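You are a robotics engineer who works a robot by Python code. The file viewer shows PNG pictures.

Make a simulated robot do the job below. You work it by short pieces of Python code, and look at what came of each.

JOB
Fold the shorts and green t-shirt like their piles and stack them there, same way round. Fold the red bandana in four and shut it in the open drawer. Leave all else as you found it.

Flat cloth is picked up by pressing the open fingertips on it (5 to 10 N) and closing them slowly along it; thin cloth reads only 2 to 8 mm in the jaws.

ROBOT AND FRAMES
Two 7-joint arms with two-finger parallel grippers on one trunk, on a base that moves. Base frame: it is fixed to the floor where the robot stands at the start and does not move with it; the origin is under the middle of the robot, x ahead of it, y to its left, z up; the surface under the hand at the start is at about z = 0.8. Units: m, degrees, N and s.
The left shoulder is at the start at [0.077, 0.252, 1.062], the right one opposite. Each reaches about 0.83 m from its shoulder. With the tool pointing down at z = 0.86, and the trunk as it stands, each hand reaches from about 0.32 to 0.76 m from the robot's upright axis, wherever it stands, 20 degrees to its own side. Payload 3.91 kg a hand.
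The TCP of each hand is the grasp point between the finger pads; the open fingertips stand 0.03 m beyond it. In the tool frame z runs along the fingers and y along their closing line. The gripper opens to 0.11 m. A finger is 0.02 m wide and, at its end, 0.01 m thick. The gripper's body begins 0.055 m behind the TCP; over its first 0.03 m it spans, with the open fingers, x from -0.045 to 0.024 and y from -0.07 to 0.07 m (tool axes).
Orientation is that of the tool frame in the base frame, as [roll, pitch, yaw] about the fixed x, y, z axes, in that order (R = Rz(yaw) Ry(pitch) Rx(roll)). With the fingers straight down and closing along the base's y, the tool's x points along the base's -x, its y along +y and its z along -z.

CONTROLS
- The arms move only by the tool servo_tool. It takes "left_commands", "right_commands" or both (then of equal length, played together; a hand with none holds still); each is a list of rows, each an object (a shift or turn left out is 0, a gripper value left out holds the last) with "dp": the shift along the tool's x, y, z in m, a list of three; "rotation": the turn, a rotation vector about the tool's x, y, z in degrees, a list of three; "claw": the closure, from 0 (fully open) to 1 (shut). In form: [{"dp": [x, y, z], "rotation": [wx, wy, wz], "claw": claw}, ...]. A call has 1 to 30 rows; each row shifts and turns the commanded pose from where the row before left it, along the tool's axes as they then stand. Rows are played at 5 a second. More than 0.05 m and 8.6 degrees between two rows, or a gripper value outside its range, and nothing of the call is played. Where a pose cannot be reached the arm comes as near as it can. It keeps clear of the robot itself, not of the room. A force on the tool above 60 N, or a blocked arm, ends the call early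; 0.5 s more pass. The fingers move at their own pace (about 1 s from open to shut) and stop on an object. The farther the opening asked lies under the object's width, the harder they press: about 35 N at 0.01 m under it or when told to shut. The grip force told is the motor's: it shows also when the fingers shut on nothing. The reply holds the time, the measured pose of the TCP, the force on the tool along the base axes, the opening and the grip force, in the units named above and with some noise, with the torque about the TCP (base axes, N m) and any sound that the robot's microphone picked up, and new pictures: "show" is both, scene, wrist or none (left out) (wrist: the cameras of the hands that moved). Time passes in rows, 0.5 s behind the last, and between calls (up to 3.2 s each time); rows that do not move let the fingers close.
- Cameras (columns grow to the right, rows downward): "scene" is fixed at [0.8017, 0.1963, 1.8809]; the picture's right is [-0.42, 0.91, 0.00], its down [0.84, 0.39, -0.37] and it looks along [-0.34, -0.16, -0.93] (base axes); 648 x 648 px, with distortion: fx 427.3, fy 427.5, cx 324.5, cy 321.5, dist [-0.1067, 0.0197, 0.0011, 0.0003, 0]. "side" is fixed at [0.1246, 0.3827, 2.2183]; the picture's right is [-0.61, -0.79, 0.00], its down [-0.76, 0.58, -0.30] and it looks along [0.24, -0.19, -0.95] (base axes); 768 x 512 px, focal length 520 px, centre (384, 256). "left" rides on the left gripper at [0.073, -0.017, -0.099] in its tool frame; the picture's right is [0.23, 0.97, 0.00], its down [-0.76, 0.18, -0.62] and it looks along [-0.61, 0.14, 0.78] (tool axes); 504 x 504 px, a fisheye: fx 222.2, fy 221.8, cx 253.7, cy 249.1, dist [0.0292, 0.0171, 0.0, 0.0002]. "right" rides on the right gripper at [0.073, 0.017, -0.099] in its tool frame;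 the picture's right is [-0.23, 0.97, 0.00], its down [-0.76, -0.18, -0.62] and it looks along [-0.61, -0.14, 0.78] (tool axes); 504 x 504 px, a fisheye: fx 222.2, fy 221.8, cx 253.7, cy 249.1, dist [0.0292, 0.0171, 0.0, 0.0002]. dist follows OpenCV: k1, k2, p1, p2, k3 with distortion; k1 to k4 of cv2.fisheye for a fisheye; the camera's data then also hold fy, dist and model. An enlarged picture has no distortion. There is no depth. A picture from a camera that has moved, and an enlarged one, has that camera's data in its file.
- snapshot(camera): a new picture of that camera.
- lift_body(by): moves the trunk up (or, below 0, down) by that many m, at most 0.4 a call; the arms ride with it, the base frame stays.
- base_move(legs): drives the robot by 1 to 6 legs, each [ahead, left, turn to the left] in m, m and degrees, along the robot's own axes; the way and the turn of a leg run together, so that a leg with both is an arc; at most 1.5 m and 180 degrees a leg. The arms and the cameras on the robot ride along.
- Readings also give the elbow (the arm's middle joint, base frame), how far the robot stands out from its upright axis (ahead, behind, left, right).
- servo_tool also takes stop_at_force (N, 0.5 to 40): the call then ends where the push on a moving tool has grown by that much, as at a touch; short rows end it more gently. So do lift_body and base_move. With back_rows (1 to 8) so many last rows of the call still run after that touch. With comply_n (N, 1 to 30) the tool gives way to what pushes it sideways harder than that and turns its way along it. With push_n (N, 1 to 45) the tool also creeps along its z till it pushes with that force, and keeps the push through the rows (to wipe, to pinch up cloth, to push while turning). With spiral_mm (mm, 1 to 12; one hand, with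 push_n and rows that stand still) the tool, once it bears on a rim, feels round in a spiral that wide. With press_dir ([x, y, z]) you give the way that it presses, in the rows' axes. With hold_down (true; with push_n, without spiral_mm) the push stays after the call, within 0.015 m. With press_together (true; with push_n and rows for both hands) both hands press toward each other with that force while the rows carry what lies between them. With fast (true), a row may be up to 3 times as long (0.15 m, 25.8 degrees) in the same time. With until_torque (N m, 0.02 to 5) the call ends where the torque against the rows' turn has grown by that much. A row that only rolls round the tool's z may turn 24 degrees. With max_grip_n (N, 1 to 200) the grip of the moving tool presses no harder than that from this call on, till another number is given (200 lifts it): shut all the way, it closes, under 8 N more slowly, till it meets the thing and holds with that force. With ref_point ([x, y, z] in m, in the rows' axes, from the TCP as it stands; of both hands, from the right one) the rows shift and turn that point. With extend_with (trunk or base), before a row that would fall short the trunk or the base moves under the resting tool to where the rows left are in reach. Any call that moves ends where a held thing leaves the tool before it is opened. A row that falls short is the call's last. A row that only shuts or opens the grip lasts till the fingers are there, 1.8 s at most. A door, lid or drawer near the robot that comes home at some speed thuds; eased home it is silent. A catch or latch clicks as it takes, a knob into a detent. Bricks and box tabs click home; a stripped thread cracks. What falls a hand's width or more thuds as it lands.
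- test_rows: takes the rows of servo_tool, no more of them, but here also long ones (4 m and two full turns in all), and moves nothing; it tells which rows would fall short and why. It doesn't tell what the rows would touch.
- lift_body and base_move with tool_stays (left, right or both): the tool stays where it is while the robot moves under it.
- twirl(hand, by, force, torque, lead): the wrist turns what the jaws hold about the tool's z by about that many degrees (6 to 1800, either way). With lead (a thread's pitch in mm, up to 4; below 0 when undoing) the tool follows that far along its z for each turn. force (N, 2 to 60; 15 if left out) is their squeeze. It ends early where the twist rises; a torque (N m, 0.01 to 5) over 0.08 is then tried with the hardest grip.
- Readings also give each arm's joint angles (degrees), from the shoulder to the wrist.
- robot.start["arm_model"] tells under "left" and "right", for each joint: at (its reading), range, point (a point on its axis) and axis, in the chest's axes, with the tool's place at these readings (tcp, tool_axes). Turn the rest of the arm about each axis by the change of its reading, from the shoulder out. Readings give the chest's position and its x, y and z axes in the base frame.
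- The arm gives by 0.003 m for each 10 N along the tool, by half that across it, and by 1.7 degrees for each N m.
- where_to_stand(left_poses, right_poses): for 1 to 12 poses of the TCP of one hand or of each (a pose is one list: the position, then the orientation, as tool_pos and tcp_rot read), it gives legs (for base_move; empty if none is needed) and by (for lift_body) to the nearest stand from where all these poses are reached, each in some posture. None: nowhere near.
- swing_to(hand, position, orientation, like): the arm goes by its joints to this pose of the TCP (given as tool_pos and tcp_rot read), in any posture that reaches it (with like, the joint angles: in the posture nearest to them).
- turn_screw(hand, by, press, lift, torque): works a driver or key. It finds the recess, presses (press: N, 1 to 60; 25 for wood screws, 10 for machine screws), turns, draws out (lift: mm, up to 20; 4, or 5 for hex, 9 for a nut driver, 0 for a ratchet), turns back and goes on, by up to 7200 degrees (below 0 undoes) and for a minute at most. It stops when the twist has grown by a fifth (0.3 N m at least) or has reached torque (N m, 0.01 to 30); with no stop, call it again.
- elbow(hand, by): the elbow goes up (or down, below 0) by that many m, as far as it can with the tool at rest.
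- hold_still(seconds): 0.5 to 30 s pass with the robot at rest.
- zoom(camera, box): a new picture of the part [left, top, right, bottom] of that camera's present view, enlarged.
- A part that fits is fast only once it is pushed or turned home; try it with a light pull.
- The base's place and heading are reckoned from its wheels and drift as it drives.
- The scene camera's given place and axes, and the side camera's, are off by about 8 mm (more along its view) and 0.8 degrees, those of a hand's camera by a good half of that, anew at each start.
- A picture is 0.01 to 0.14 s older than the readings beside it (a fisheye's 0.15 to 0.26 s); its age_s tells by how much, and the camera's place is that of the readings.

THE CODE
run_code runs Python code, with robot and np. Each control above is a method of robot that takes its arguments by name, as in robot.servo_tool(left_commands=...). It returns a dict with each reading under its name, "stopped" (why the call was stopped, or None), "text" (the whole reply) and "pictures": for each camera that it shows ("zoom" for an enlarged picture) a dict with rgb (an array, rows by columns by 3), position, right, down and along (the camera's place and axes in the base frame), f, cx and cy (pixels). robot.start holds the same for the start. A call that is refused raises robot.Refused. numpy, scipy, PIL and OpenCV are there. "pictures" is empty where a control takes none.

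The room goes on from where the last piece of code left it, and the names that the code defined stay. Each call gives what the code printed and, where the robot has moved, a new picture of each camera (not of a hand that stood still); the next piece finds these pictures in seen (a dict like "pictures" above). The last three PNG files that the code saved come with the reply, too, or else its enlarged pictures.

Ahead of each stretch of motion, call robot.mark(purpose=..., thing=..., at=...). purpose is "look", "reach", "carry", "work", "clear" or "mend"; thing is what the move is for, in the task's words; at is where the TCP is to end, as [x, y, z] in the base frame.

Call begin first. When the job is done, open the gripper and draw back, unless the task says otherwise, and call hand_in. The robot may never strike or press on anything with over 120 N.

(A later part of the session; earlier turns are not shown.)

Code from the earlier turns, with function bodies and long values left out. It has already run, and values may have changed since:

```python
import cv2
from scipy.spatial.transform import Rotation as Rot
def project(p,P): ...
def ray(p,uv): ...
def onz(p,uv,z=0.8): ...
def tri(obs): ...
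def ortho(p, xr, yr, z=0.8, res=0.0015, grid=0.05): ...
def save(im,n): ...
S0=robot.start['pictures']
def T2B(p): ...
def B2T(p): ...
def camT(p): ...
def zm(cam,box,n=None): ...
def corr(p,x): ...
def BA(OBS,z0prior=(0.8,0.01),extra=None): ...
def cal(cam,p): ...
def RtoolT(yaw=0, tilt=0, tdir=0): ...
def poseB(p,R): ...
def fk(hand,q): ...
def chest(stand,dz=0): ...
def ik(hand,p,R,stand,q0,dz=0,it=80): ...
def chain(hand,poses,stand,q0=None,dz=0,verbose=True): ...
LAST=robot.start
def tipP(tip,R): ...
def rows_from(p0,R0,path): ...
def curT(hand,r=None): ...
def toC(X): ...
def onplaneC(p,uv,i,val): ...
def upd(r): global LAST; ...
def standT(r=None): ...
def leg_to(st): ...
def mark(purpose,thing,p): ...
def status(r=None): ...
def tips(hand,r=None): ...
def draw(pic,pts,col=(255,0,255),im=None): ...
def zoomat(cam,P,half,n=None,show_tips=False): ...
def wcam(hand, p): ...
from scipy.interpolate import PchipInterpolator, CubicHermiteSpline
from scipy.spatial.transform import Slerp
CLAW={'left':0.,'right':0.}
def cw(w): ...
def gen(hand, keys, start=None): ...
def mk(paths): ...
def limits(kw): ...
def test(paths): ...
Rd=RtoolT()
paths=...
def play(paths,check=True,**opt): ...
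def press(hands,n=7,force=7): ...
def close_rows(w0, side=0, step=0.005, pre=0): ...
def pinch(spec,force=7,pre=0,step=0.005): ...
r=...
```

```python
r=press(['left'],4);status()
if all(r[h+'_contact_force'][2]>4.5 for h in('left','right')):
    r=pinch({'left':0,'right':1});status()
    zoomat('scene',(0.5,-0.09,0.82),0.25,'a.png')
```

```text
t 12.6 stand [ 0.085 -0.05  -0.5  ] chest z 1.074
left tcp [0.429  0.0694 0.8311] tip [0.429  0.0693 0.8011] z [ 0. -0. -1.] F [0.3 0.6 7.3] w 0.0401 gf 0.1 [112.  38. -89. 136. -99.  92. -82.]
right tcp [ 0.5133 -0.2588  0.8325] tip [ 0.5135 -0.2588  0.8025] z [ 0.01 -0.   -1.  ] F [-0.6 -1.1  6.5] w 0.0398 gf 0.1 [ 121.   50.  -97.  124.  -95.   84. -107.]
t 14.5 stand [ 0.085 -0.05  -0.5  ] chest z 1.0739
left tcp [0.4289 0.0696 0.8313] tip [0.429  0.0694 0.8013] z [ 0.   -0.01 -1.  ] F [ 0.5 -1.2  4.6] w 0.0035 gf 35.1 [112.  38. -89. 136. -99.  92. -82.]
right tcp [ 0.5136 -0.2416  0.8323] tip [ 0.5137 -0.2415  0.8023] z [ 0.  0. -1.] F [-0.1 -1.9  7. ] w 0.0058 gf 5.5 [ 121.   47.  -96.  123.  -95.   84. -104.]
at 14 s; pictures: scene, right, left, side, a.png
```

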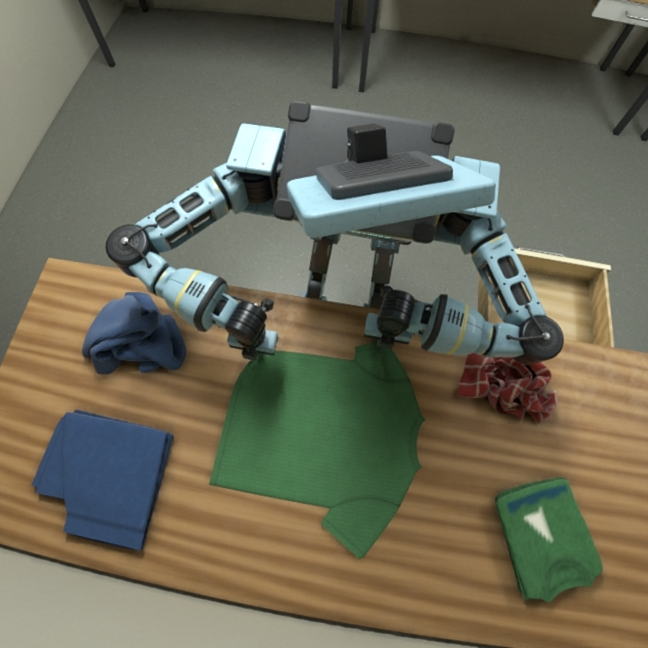

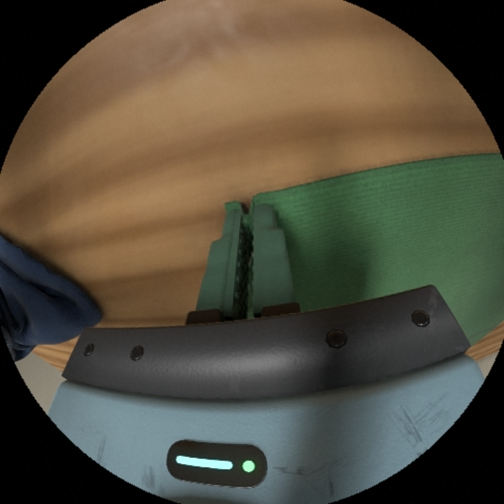

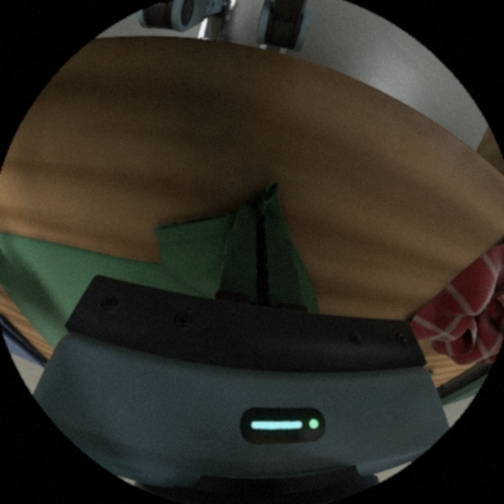

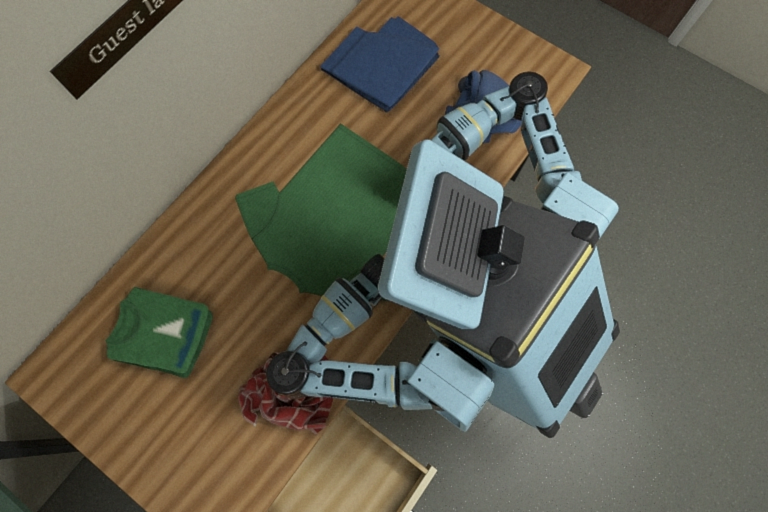

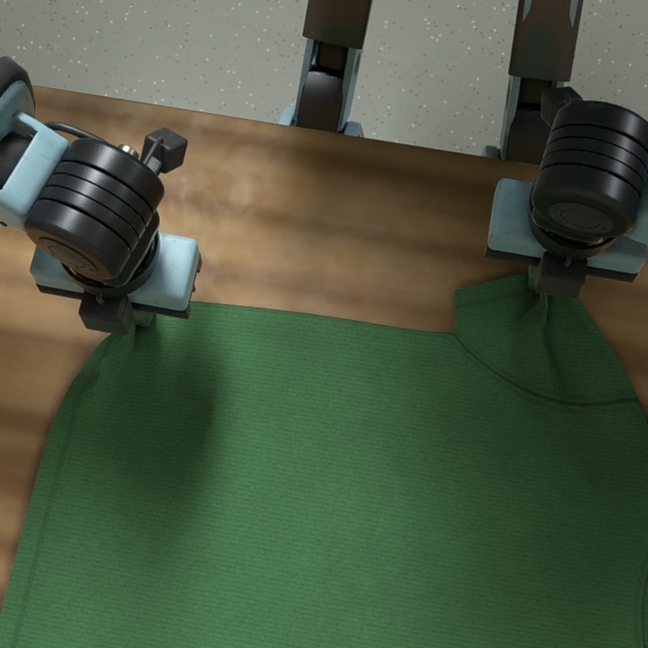

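```python
Z0=0.803
def omap(ur,vr,n='a.png',cam='scene',z=None,res=0.001,grid=0.05,pts=()):
    z=Z0+0.003 if z is None else z
    base=cal(cam,S0[cam]);c=project(base,np.array([(u,v,z) for u in ur for v in vr]))
    H,W=base['rgb'].shape[:2]
    box=[max(0,c[:,0].min()-4),max(0,c[:,1].min()-4),min(W,c[:,0].max()+4),min(H,c[:,1].max()+4)]
    p=cal(cam,zm(cam,box));im=ortho(p,ur,vr,z,res,grid)
    for P in pts: cv2.circle(im,(int(round((vr[1]-P[1])/res)),int(round((ur[1]-P[0])/res))),3,(255,0,255),-1)
    if n:save(im,n)
    return p,im
omap((0.35,1.0),(-0.36,0.3))
a=zm('left',[190,130,330,270]);b=zm('right',[180,140,320,280])
def bright(im,g=0.7): return (255*(im/255.)**g).astype(np.uint8)
save(np.hstack([bright(a['rgb'],0.6),b['rgb']]),'b.png')
```

```text
at 14 s; pictures: a.png, b.png
```

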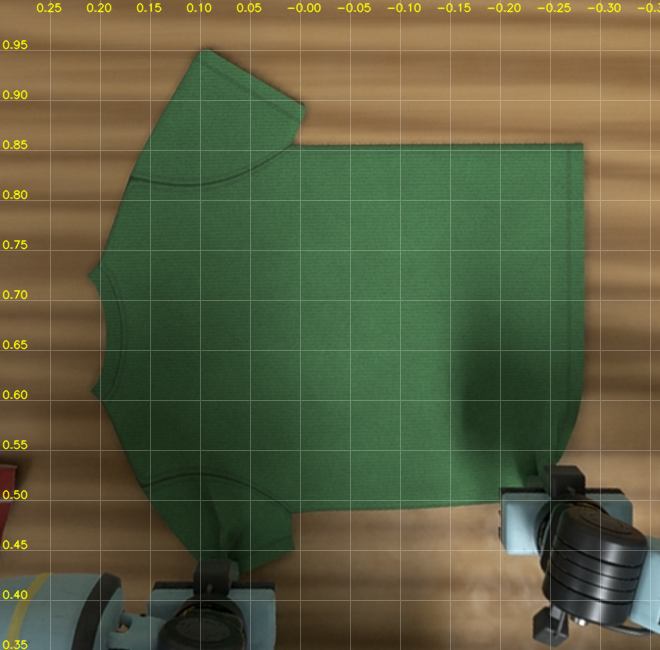

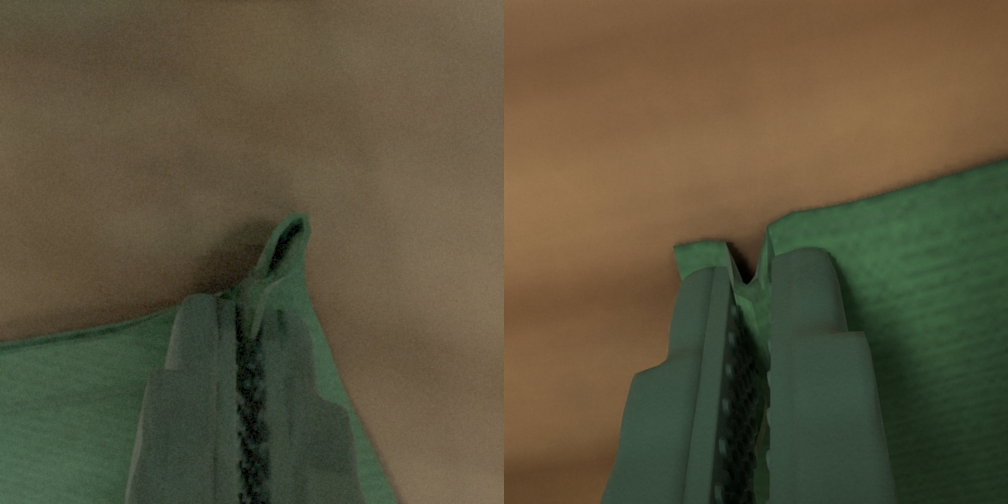

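```python
def K(n,tip,R,claw=None):
    p,R=tipP(tip,R);return (n,p,R,claw)
mark('work','green t-shirt, fold near side in',(0.72,0.07,0.845))
paths={'left':gen('left',[K(3,(0.447,0.0695,0.832),RtoolT(0,3,180)),K(11,(0.565,0.0695,0.935),RtoolT(0,22,180))]),
       'right':gen('right',[K(3,(0.521,-0.2415,0.818),RtoolT(0,3,180)),K(11,(0.574,-0.2415,0.862),RtoolT(0,22,180))])}
play(paths);status()
for st in [(0.24,-0.05,0),(0.26,-0.05,0)]:
    chain('left',[tipP((0.565,0.07,0.935),RtoolT(0,22,180))]+[tipP((0.70,0.07,0.82),RtoolT(0,t,180)) for t in (40,50,60)],st)
    chain('right',[tipP((0.574,-0.24,0.862),RtoolT(0,22,180))]+[tipP((0.633,-0.24,0.82),RtoolT(0,t,180)) for t in (40,50,60)],st)
```

```text
>> left joints allow a turn about the tool's z of: [60.0, -310.0]
>> right joints allow a turn about the tool's z of: [320.0, -50.0]
t 17.0 stand [ 0.085 -0.05  -0.5  ] chest z 1.0732
left tcp [0.5777 0.0695 0.9596] tip [0.5665 0.0696 0.9318] z [-0.37  0.   -0.93] F [-0.2 -0.3  0.4] w 0.0035 gf 34.7 [ 131.   27.  -90.   87.  -63.  104. -116.]
right tcp [ 0.5857 -0.2403  0.8873] tip [ 0.5744 -0.2403  0.8595] z [-0.38 -0.   -0.93] F [ 0.   0.1 -0.1] w 0.0052 gf 3.2 [ 124.   35.  -92.   89.  -71.  102. -124.]
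left [0.58 0.07 0.96] err 0.000 0.0 [133.  36. -88. 122. -56.  94. -92.] elb [0.6  0.37 1.12]
left [0.72 0.07 0.84] err 0.000 0.0 [ 118.   21.  -96.   75.  -60.  105. -124.] elb [0.64 0.3  1.03]
left [0.72 0.07 0.84] err 0.000 0.0 [ 117.   17.  -99.   63.  -53.  112. -129.] elb [0.64 0.27 1.03]
left [0.73 0.07 0.84] err 0.000 0.0 [ 126.    6. -132.   51.  -25.  112. -146.] elb [0.65 0.21 1.06]
right [ 0.59 -0.24  0.89] err 0.000 0.0 [ 124.   49.  -91.  126.  -68.   94. -102.] elb [ 0.56 -0.53  1.07]
right [ 0.65 -0.24  0.84] err 0.000 0.0 [ 117.   39.  -95.   97.  -61.  103. -119.] elb [ 0.59 -0.49  1.03]
right [ 0.66 -0.24  0.84] err 0.000 0.0 [ 115.   35.  -96.   89.  -55.  108. -122.] elb [ 0.6  -0.47  1.02]
right [ 0.66 -0.24  0.84] err 0.000 0.0 [ 116.   31. -103.   81.  -46.  112. -127.] elb [ 0.61 -0.45  1.02]
left [0.58 0.07 0.96] err 0.000 0.0 [134.  37. -87. 126. -55.  92. -90.] elb [0.62 0.38 1.12]
left [0.72 0.07 0.84] err 0.000 0.0 [ 118.   24.  -96.   81.  -59.  103. -121.] elb [0.65 0.31 1.03]
left [0.72 0.07 0.84] err 0.000 0.0 [ 115.   20.  -97.   71.  -54.  111. -125.] elb [0.66 0.29 1.02]
left [0.73 0.07 0.84] err 0.000 0.0 [ 121.   13. -115.   60.  -37.  112. -135.] elb [0.67 0.25 1.04]
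right [ 0.59 -0.24  0.89] err 0.000 0.0 [124.  50. -91. 130. -67.  93. -99.] elb [ 0.57 -0.54  1.07]
right [ 0.65 -0.24  0.84] err 0.000 0.0 [ 117.   41.  -95.  102.  -61.  101. -116.] elb [ 0.61 -0.5   1.03]
right [ 0.66 -0.24  0.84] err 0.000 0.0 [ 114.   37.  -96.   94.  -54.  106. -120.] elb [ 0.62 -0.48  1.02]
right [ 0.66 -0.24  0.84] err 0.000 0.0 [ 112.   34.  -98.   86.  -49.  112. -122.] elb [ 0.62 -0.46  1.01]
at 17 s; pictures: scene, right, left, side
```

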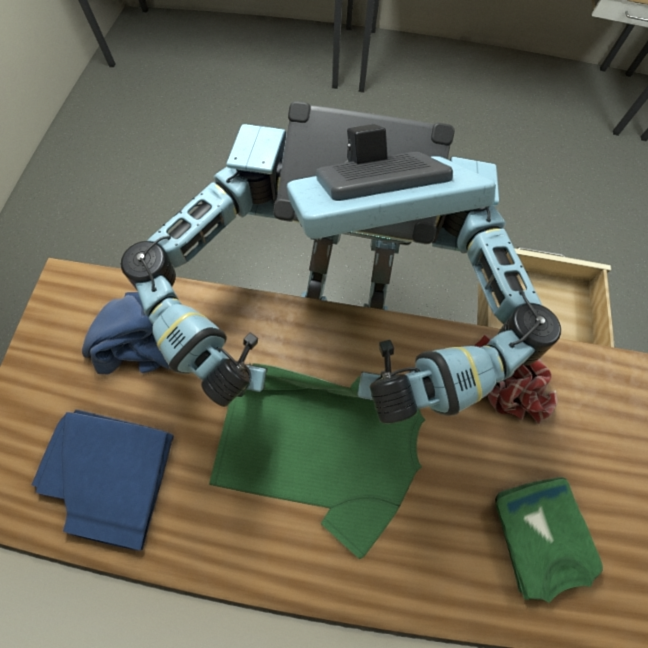

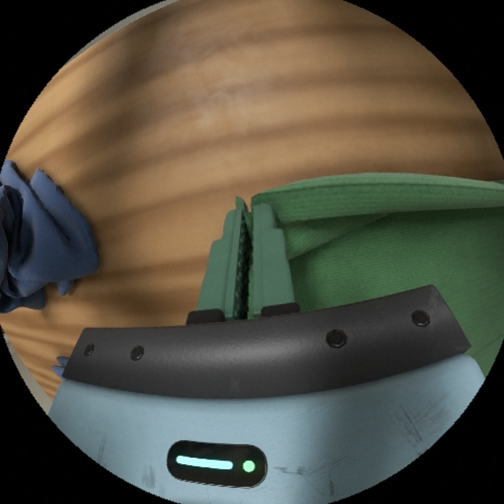

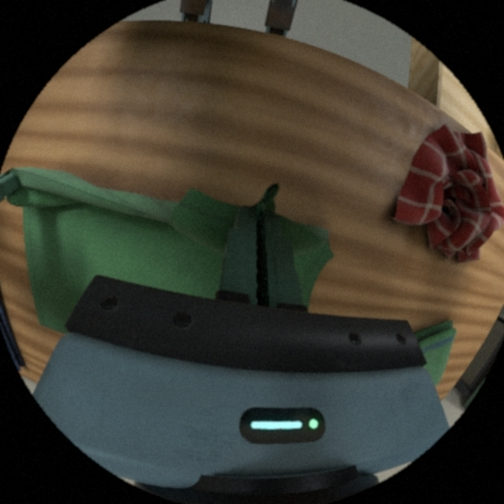

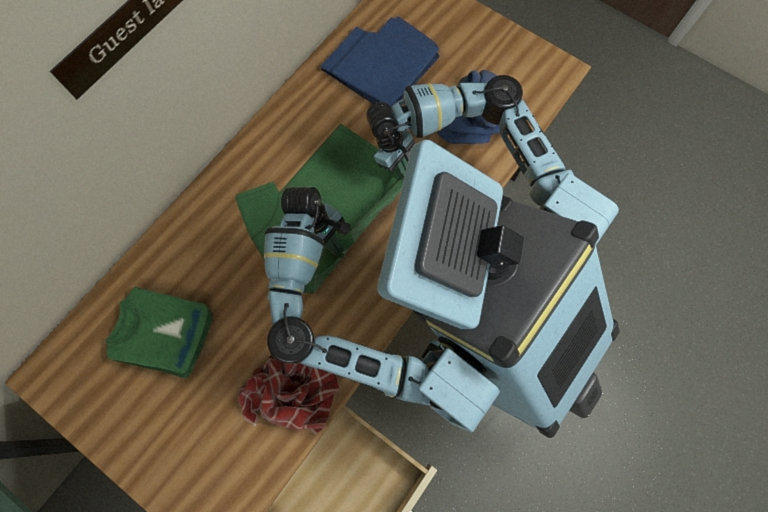

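```python
r=upd(robot.base_move(legs=[[0.17,0.0,0.0]],tool_stays='both'));status()
zoomat('scene',(0.62,-0.05,0.85),0.3,'a.png',True)
```

```text
t 21.6 stand [ 0.263 -0.055 -0.1  ] chest z 1.0729
left tcp [0.5784 0.0694 0.9593] tip [0.567  0.0694 0.9316] z [-0.38 -0.   -0.92] F [-0.1  0.   0.2] w 0.0035 gf 35.2 [133.  37. -88. 125. -55.  92. -90.]
right tcp [ 0.5874 -0.2405  0.8866] tip [ 0.576  -0.2406  0.8588] z [-0.38 -0.   -0.93] F [0.2 0.  0. ] w 0.0052 gf 3.1 [ 124.   49.  -92.  129.  -68.   93. -100.]
at 22 s; pictures: scene, side, a.png
```

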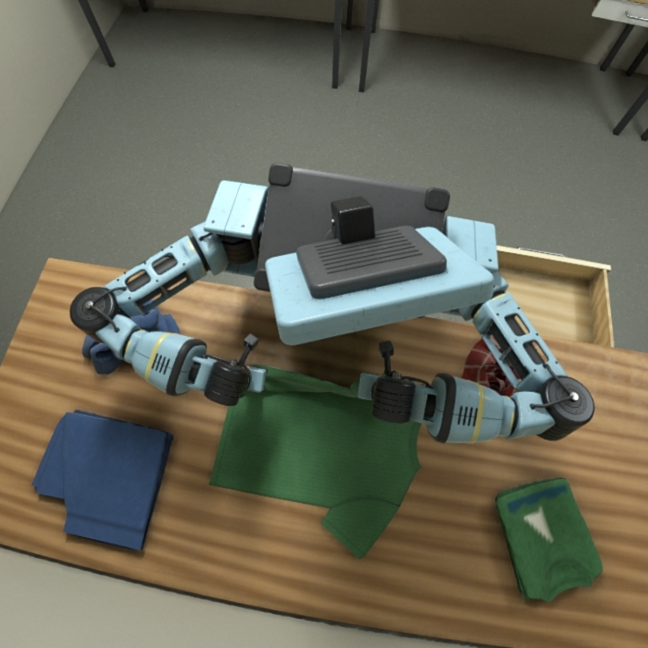

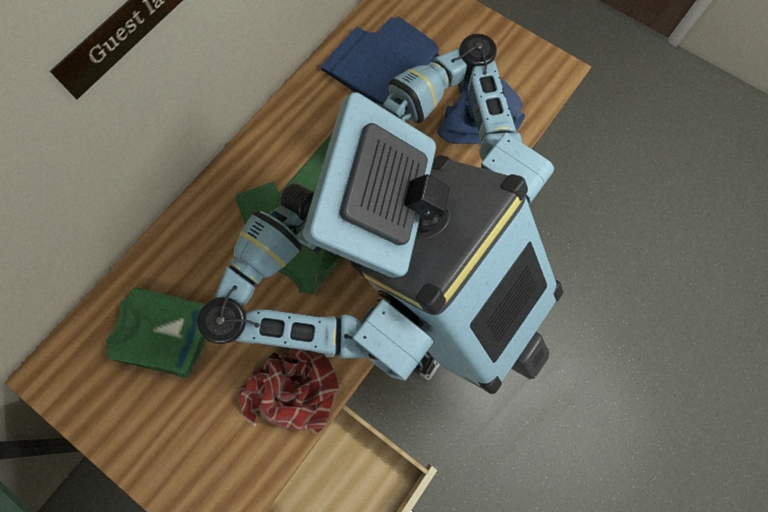

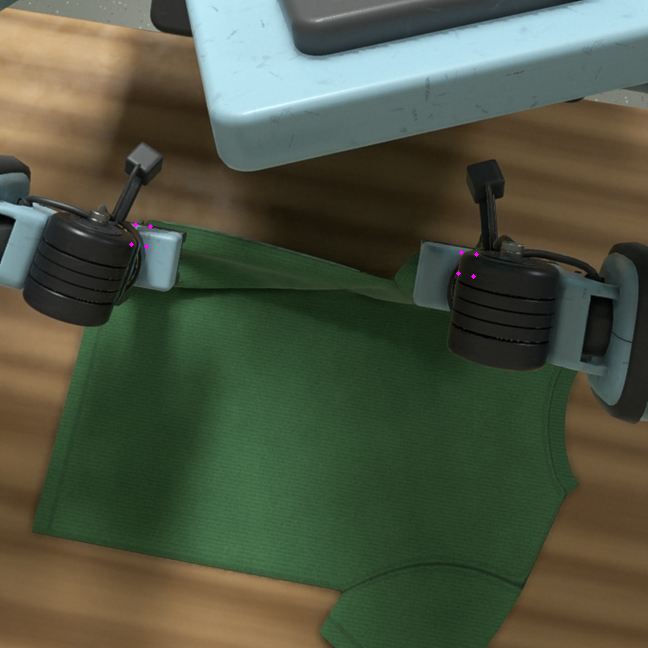

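```python
paths={'left':gen('left',[K(4,(0.625,0.0695,0.912),RtoolT(0,34,180)),K(11,(0.708,0.0695,0.824),RtoolT(0,50,180))]),
       'right':gen('right',[K(4,(0.602,-0.2415,0.858),RtoolT(0,34,180)),K(11,(0.642,-0.2415,0.822),RtoolT(0,50,180))])}
play(paths);status()
omap((0.45,1.0),(-0.36,0.3))
```

```text
>> left joints allow a turn about the tool's z of: [40.0, -320.0]
>> right joints allow a turn about the tool's z of: [320.0, -50.0]
t 24.3 stand [ 0.263 -0.055 -0.1  ] chest z 1.0727
left tcp [0.7318 0.0703 0.8434] tip [0.7088 0.0702 0.8242] z [-0.77 -0.   -0.64] F [-0.2 -0.1  0.5] w 0.0035 gf 35.2 [ 120.   19. -104.   68.  -49.  109. -129.]
right tcp [ 0.6654 -0.2408  0.8415] tip [ 0.6425 -0.2409  0.8222] z [-0.76 -0.   -0.64] F [ 0.2 -0.1  0.1] w 0.0052 gf 3.8 [ 118.   35. -100.   91.  -53.  106. -122.]
at 24 s; pictures: scene, right, left, side, a.png
```

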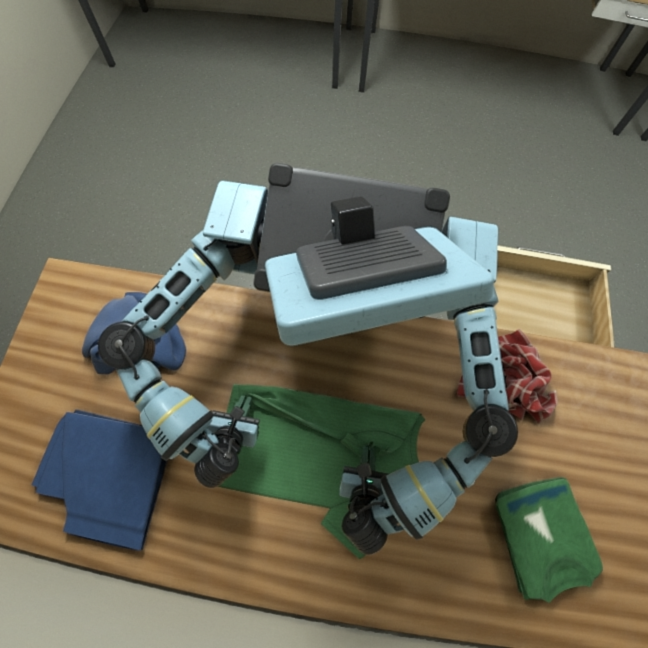

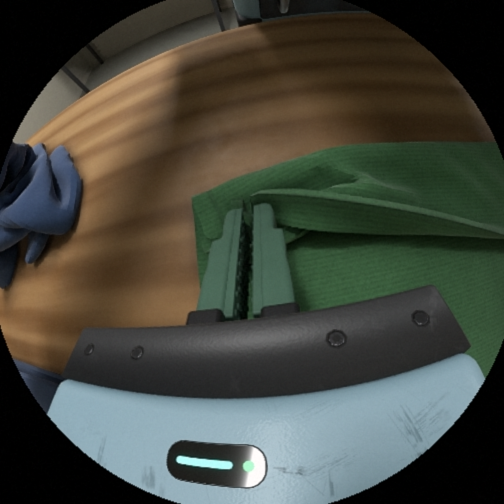

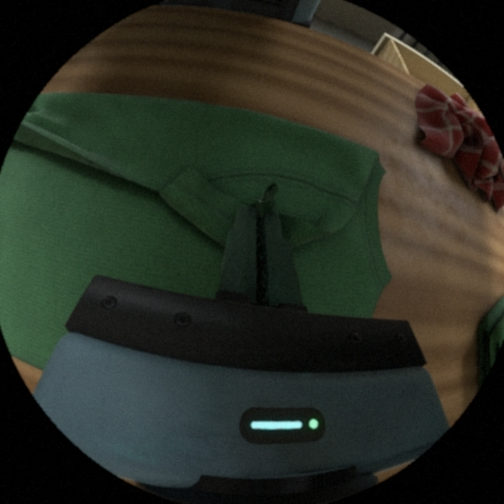

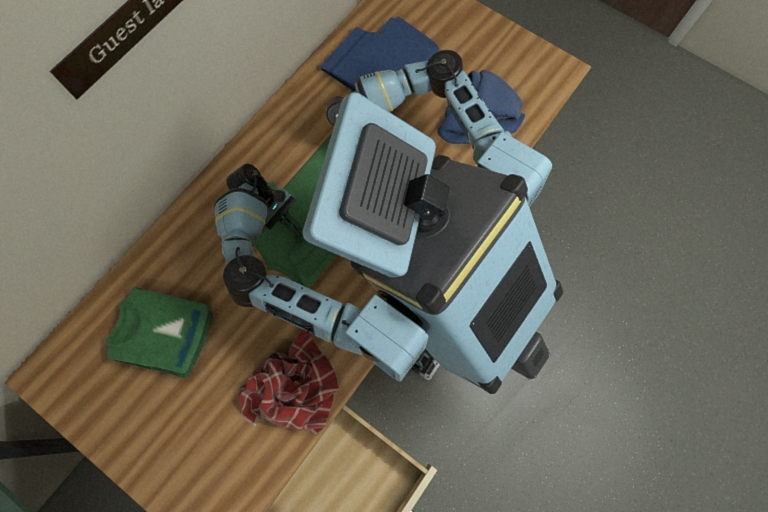

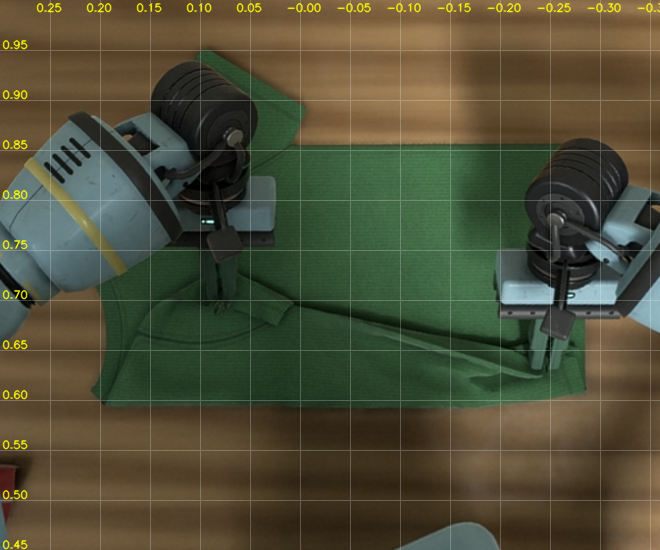

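```python
mark('mend','green t-shirt, lay the near side 3 cm shorter',(0.70,0.07,0.845))
paths={'left':gen('left',[K(7,(0.592,0.067,0.950),RtoolT(0,40,180)),K(11,(0.548,0.067,0.925),RtoolT(0,40,180))]),
       'right':gen('right',[K(7,(0.582,-0.240,0.878),RtoolT(0,40,180)),K(11,(0.552,-0.240,0.858),RtoolT(0,40,180))])}
play(paths);status()
omap((0.45,1.0),(-0.36,0.3))
```

```text
>> left joints allow a turn about the tool's z of: [90.0, -300.0]
>> right joints allow a turn about the tool's z of: [300.0, -70.0]
t 27.1 stand [ 0.263 -0.055 -0.1  ] chest z 1.0728
left tcp [0.5669 0.067  0.9479] tip [0.5476 0.0671 0.9249] z [-0.64  0.   -0.77] F [-0.4  0.   0.1] w 0.0035 gf 35.2 [135.  35. -98. 119. -42.  91. -99.]
right tcp [ 0.5711 -0.2402  0.8807] tip [ 0.5516 -0.2401  0.8579] z [-0.65  0.   -0.76] F [ 0.3 -0.1  0.1] w 0.0034 gf 34.8 [ 123.   46.  -98.  121.  -54.   95. -106.]
at 27 s; pictures: scene, right, left, side, a.png
```

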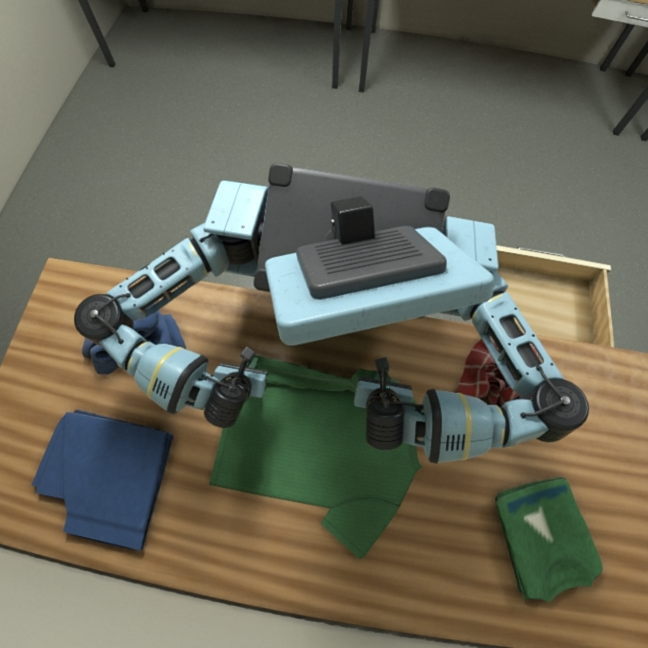

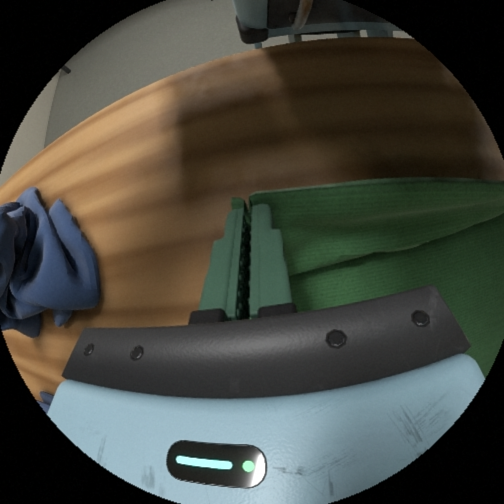

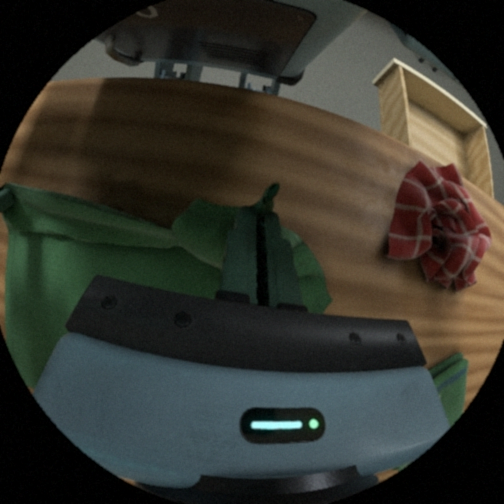

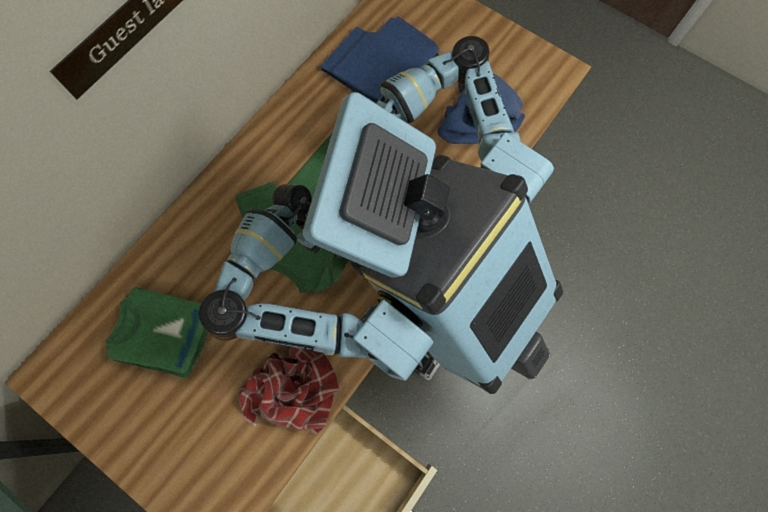

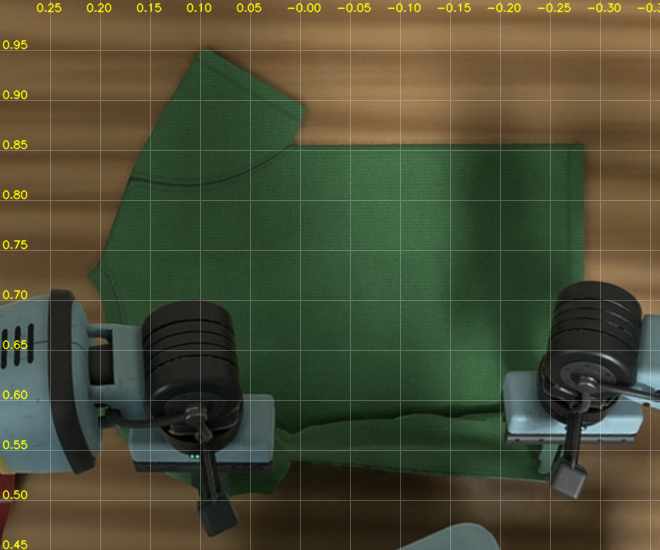

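```python
paths={'left':gen('left',[K(5,(0.61,0.068,0.888),RtoolT(0,46,180)),K(11,(0.676,0.068,0.822),RtoolT(0,54,180))]),
       'right':gen('right',[K(5,(0.586,-0.242,0.845),RtoolT(0,48,180)),K(11,(0.618,-0.243,0.820),RtoolT(0,58,180))])}
play(paths);status()
omap((0.45,1.0),(-0.36,0.3))
```

```text
>> left joints allow a turn about the tool's z of: [50.0, -320.0]
>> right joints allow a turn about the tool's z of: [320.0, -50.0]
t 29.9 stand [ 0.263 -0.055 -0.1  ] chest z 1.0729
left tcp [0.6997 0.0678 0.8398] tip [0.6755 0.0678 0.8221] z [-0.81 -0.   -0.59] F [-0.7 -0.   1. ] w 0.0035 gf 35.4 [ 119.   21. -104.   75.  -46.  107. -126.]
right tcp [ 0.6434 -0.243   0.8366] tip [ 0.618  -0.243   0.8206] z [-0.85  0.   -0.53] F [ 0.3 -0.1  0.7] w 0.0034 gf 34.5 [ 114.   36. -100.   92.  -49.  108. -121.]
at 30 s; pictures: scene, right, left, side, a.png
```

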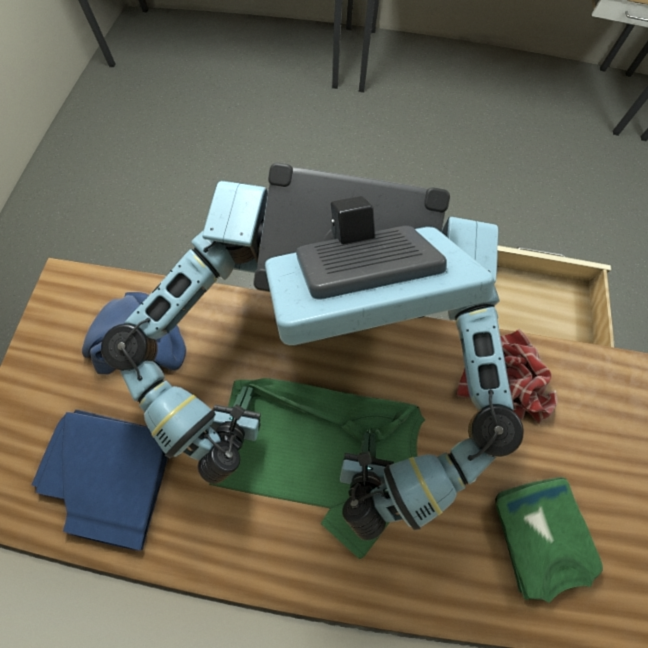

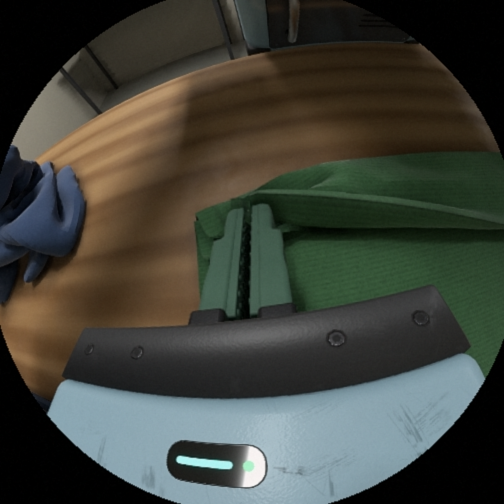

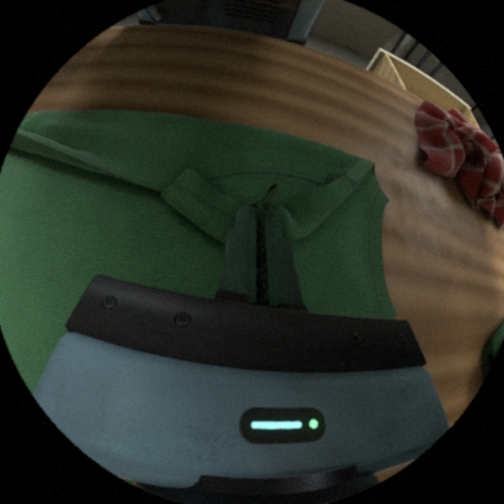

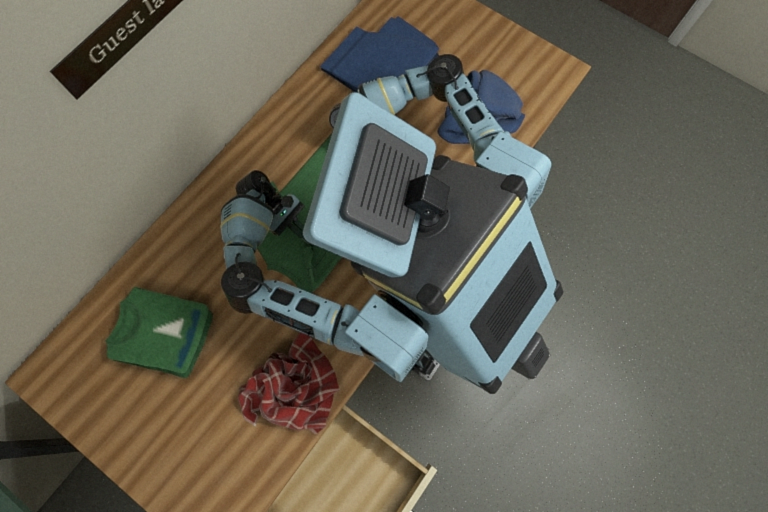

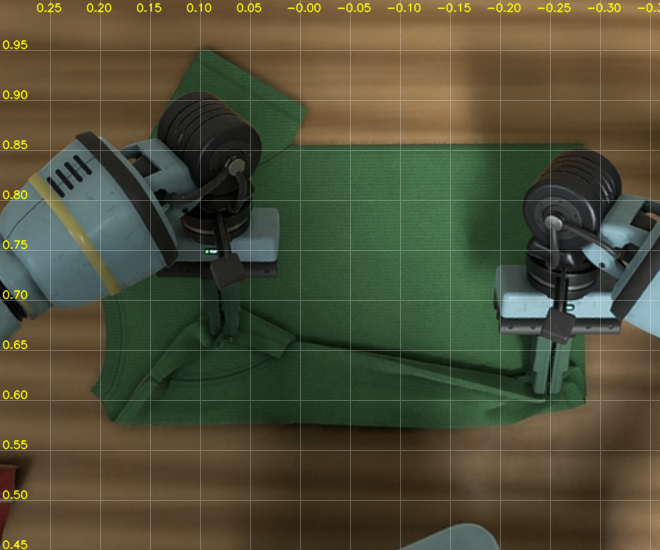

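```python
mark('clear','green t-shirt, near side',(0.76,0.07,0.87))
paths={'left':gen('left',[K(2,(0.681,0.068,0.821),RtoolT(0,54,180),cw(0.013)),K(6,(0.725,0.068,0.820),RtoolT(0,46,180),cw(0.022)),K(12,(0.82,0.07,0.865),RtoolT(0,15,180),cw(0.04)),K(16,(0.905,0.072,0.86),RtoolT(0,0,180),cw(0.04))]),
       'right':gen('right',[K(2,(0.622,-0.244,0.819),RtoolT(0,58,180),cw(0.013)),K(6,(0.664,-0.25,0.818),RtoolT(0,50,180),cw(0.022)),K(12,(0.76,-0.253,0.865),RtoolT(0,15,180),cw(0.04)),K(16,(0.835,-0.255,0.86),RtoolT(0,0,180),cw(0.04))])}
play({h:p[:9] for h,p in paths.items()})
mark('reach','green t-shirt, far sleeve and hem',(0.92,0.075,0.835))
play({h:p[9:] for h,p in paths.items()});status()
omap((0.45,1.0),(-0.36,0.3))
```

```text
>> left joints allow a turn about the tool's z of: [40.0, -320.0]
>> right joints allow a turn about the tool's z of: [320.0, -50.0]
>> left joints allow a turn about the tool's z of: [30.0, -320.0]
>> right joints allow a turn about the tool's z of: [310.0, -40.0]
t 34.3 stand [ 0.263 -0.055 -0.1  ] chest z 1.0727
left tcp [0.9055 0.0723 0.8906] tip [0.9054 0.0723 0.8606] z [-0. -0. -1.] F [-0.2 -0.   0. ] w 0.0396 gf 0.1 [ 131.   16. -103.   60.  -77.   85. -137.]
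right tcp [ 0.8347 -0.2544  0.8898] tip [ 0.8346 -0.2545  0.8598] z [-0.   -0.01 -1.  ] F [-0.  -0.1  0. ] w 0.0402 gf 0.2 [ 131.   35. -100.   88.  -83.   86. -129.]
at 34 s; pictures: scene, right, left, side, a.png
```

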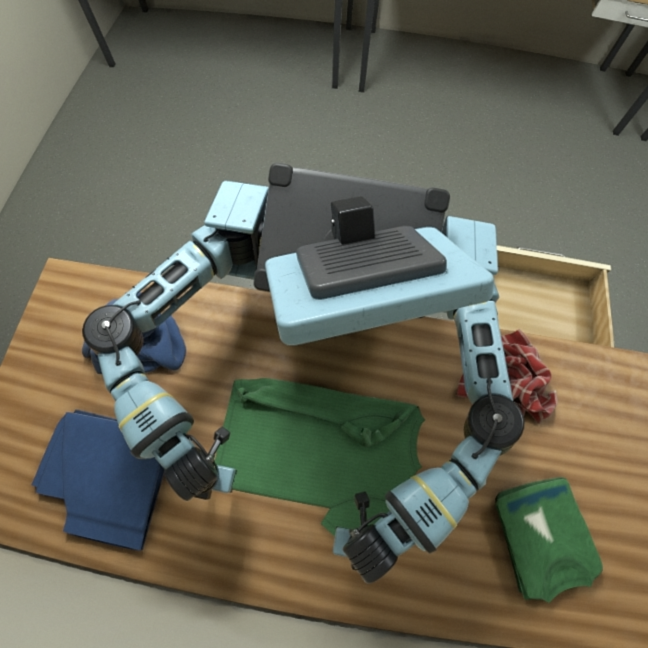

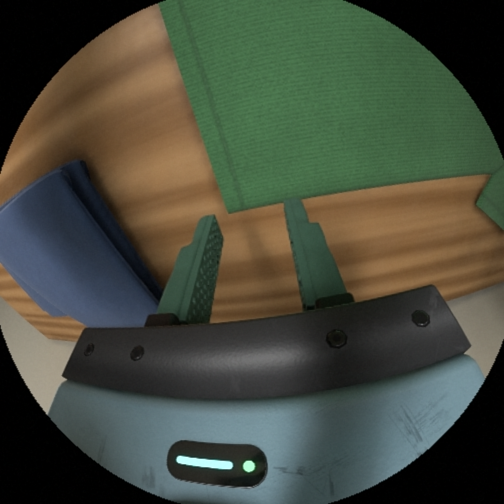

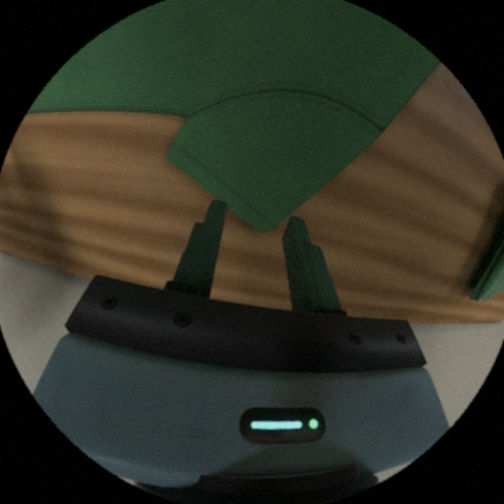

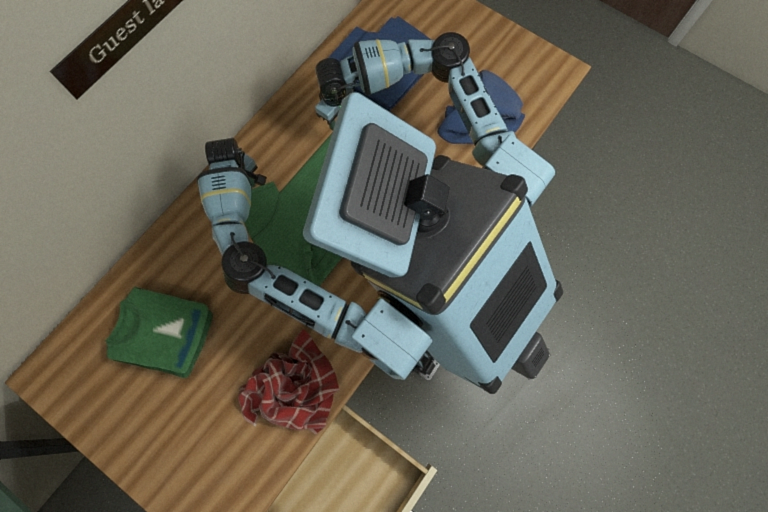

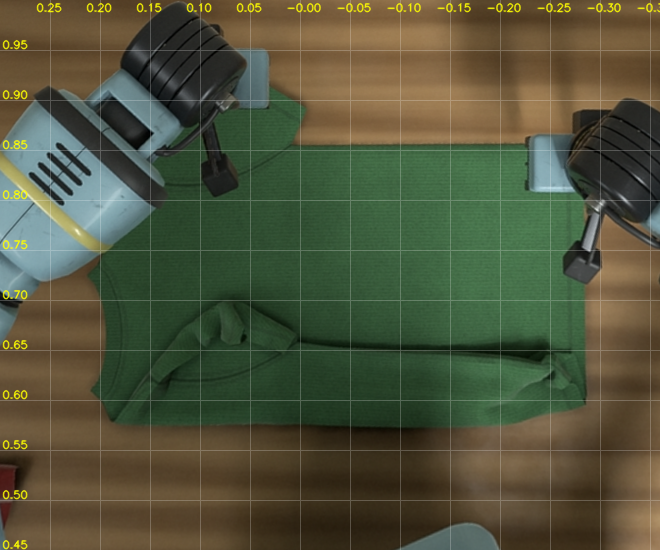

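```python
zoomat('scene',(0.65,0.08,0.81),0.11,'a.png')
zoomat('scene',(0.63,-0.22,0.81),0.09,'b.png')
zoomat('side',(0.65,0.1,0.81),0.1,'c.png')
```

```text
at 34 s; pictures: a.png, b.png, c.png
```

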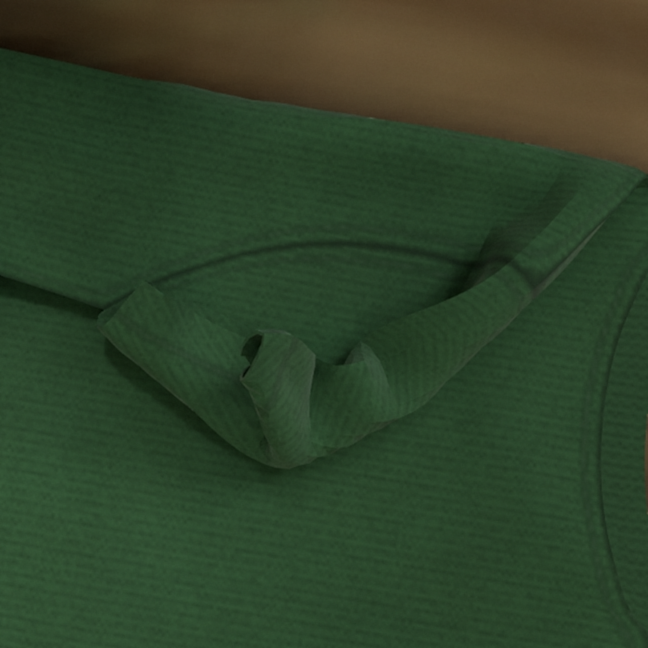

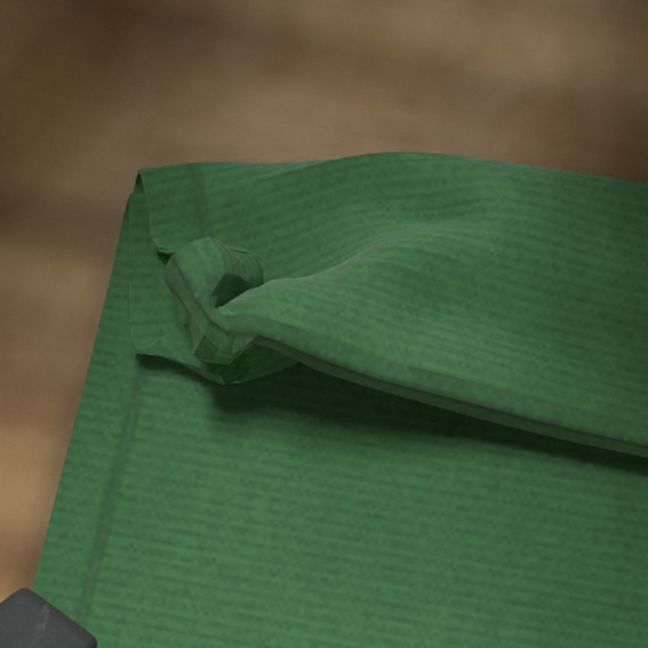

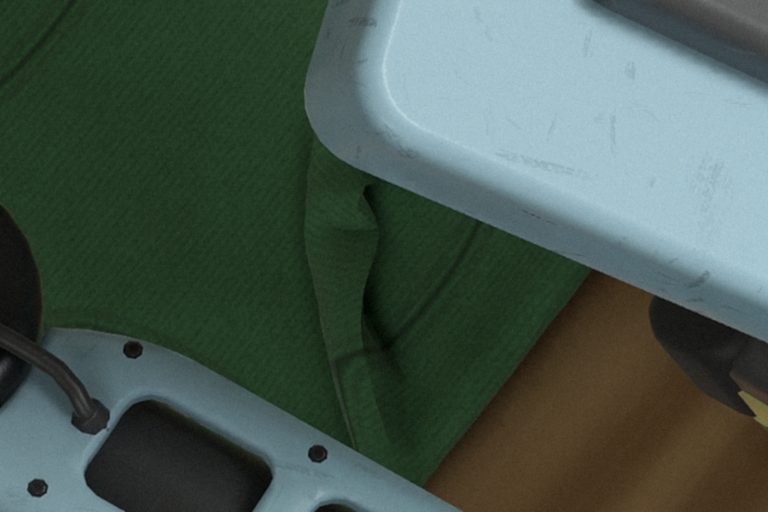

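```python
mark('mend','green t-shirt, smooth the near sleeve and hem corner',(0.63,0.066,0.835))
paths={'left':gen('left',[K(11,(0.645,0.066,0.85),RtoolT(80),cw(0.013)),K(16,(0.628,0.066,0.812),RtoolT(90))]),
       'right':gen('right',[K(12,(0.62,-0.228,0.85),RtoolT(-100),cw(0.013)),K(17,(0.603,-0.226,0.813),RtoolT(-115))])}
print(limits(mk(paths)))
```

```text
{'left_commands': (17, np.float64(0.031), np.float64(9.4)), 'right_commands': (17, np.float64(0.024), np.float64(10.5))}
at 34 s; pictures: none, as the robot has not moved
```

```python
paths={'left':gen('left',[K(15,(0.645,0.066,0.85),RtoolT(80),cw(0.013)),K(21,(0.628,0.066,0.811),RtoolT(90))]),
       'right':gen('right',[K(16,(0.62,-0.228,0.85),RtoolT(-100),cw(0.013)),K(21,(0.603,-0.226,0.812),RtoolT(-115))])}
print(limits(mk(paths)))
_play=play
def play(paths,check=True,**opt):
    kw=mk(paths)
    if check:
        t=robot.test_rows(**kw)['text']
        if 'every row is in reach' not in t:
            print(limits(kw),t);raise RuntimeError('would fall short')
    r=upd(robot.servo_tool(**kw,**opt))
    for h,p in paths.items():
        if len(p[-1])>2 and p[-1][2] is not None:CLAW[h]=p[-1][2]
    for l in r['text'].split('\n'):
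        if not any(l.startswith(a) for a in('t:','left_','right_','trunk','robot x','stands','chest','left joints','right joints')):print('>>',l)
    return r
play(paths)
press(['left'],5,3);press(['right'],5,3);status()
omap((0.5,0.85),(-0.36,0.3))
```

```text
{'left_commands': (21, np.float64(0.023), np.float64(6.8)), 'right_commands': (21, np.float64(0.017), np.float64(7.8))}
t 41.4 stand [ 0.263 -0.055 -0.1  ] chest z 1.0738
left tcp [0.6276 0.0648 0.8362] tip [0.6277 0.0648 0.8062] z [ 0.  0. -1.] F [ 0.3 -0.2  0.5] w 0.013 gf 0.0 [ 140.   32. -116.  130.  -89.   68.    5.]
right tcp [ 0.603  -0.2269  0.8398] tip [ 0.603  -0.2269  0.8098] z [-0.  0. -1.] F [-0.2 -0.3  1. ] w 0.0132 gf 0.0 [ 133.   46. -109.  139.  -94.   77.   27.]
at 41 s; pictures: scene, right, left, side, a.png
```

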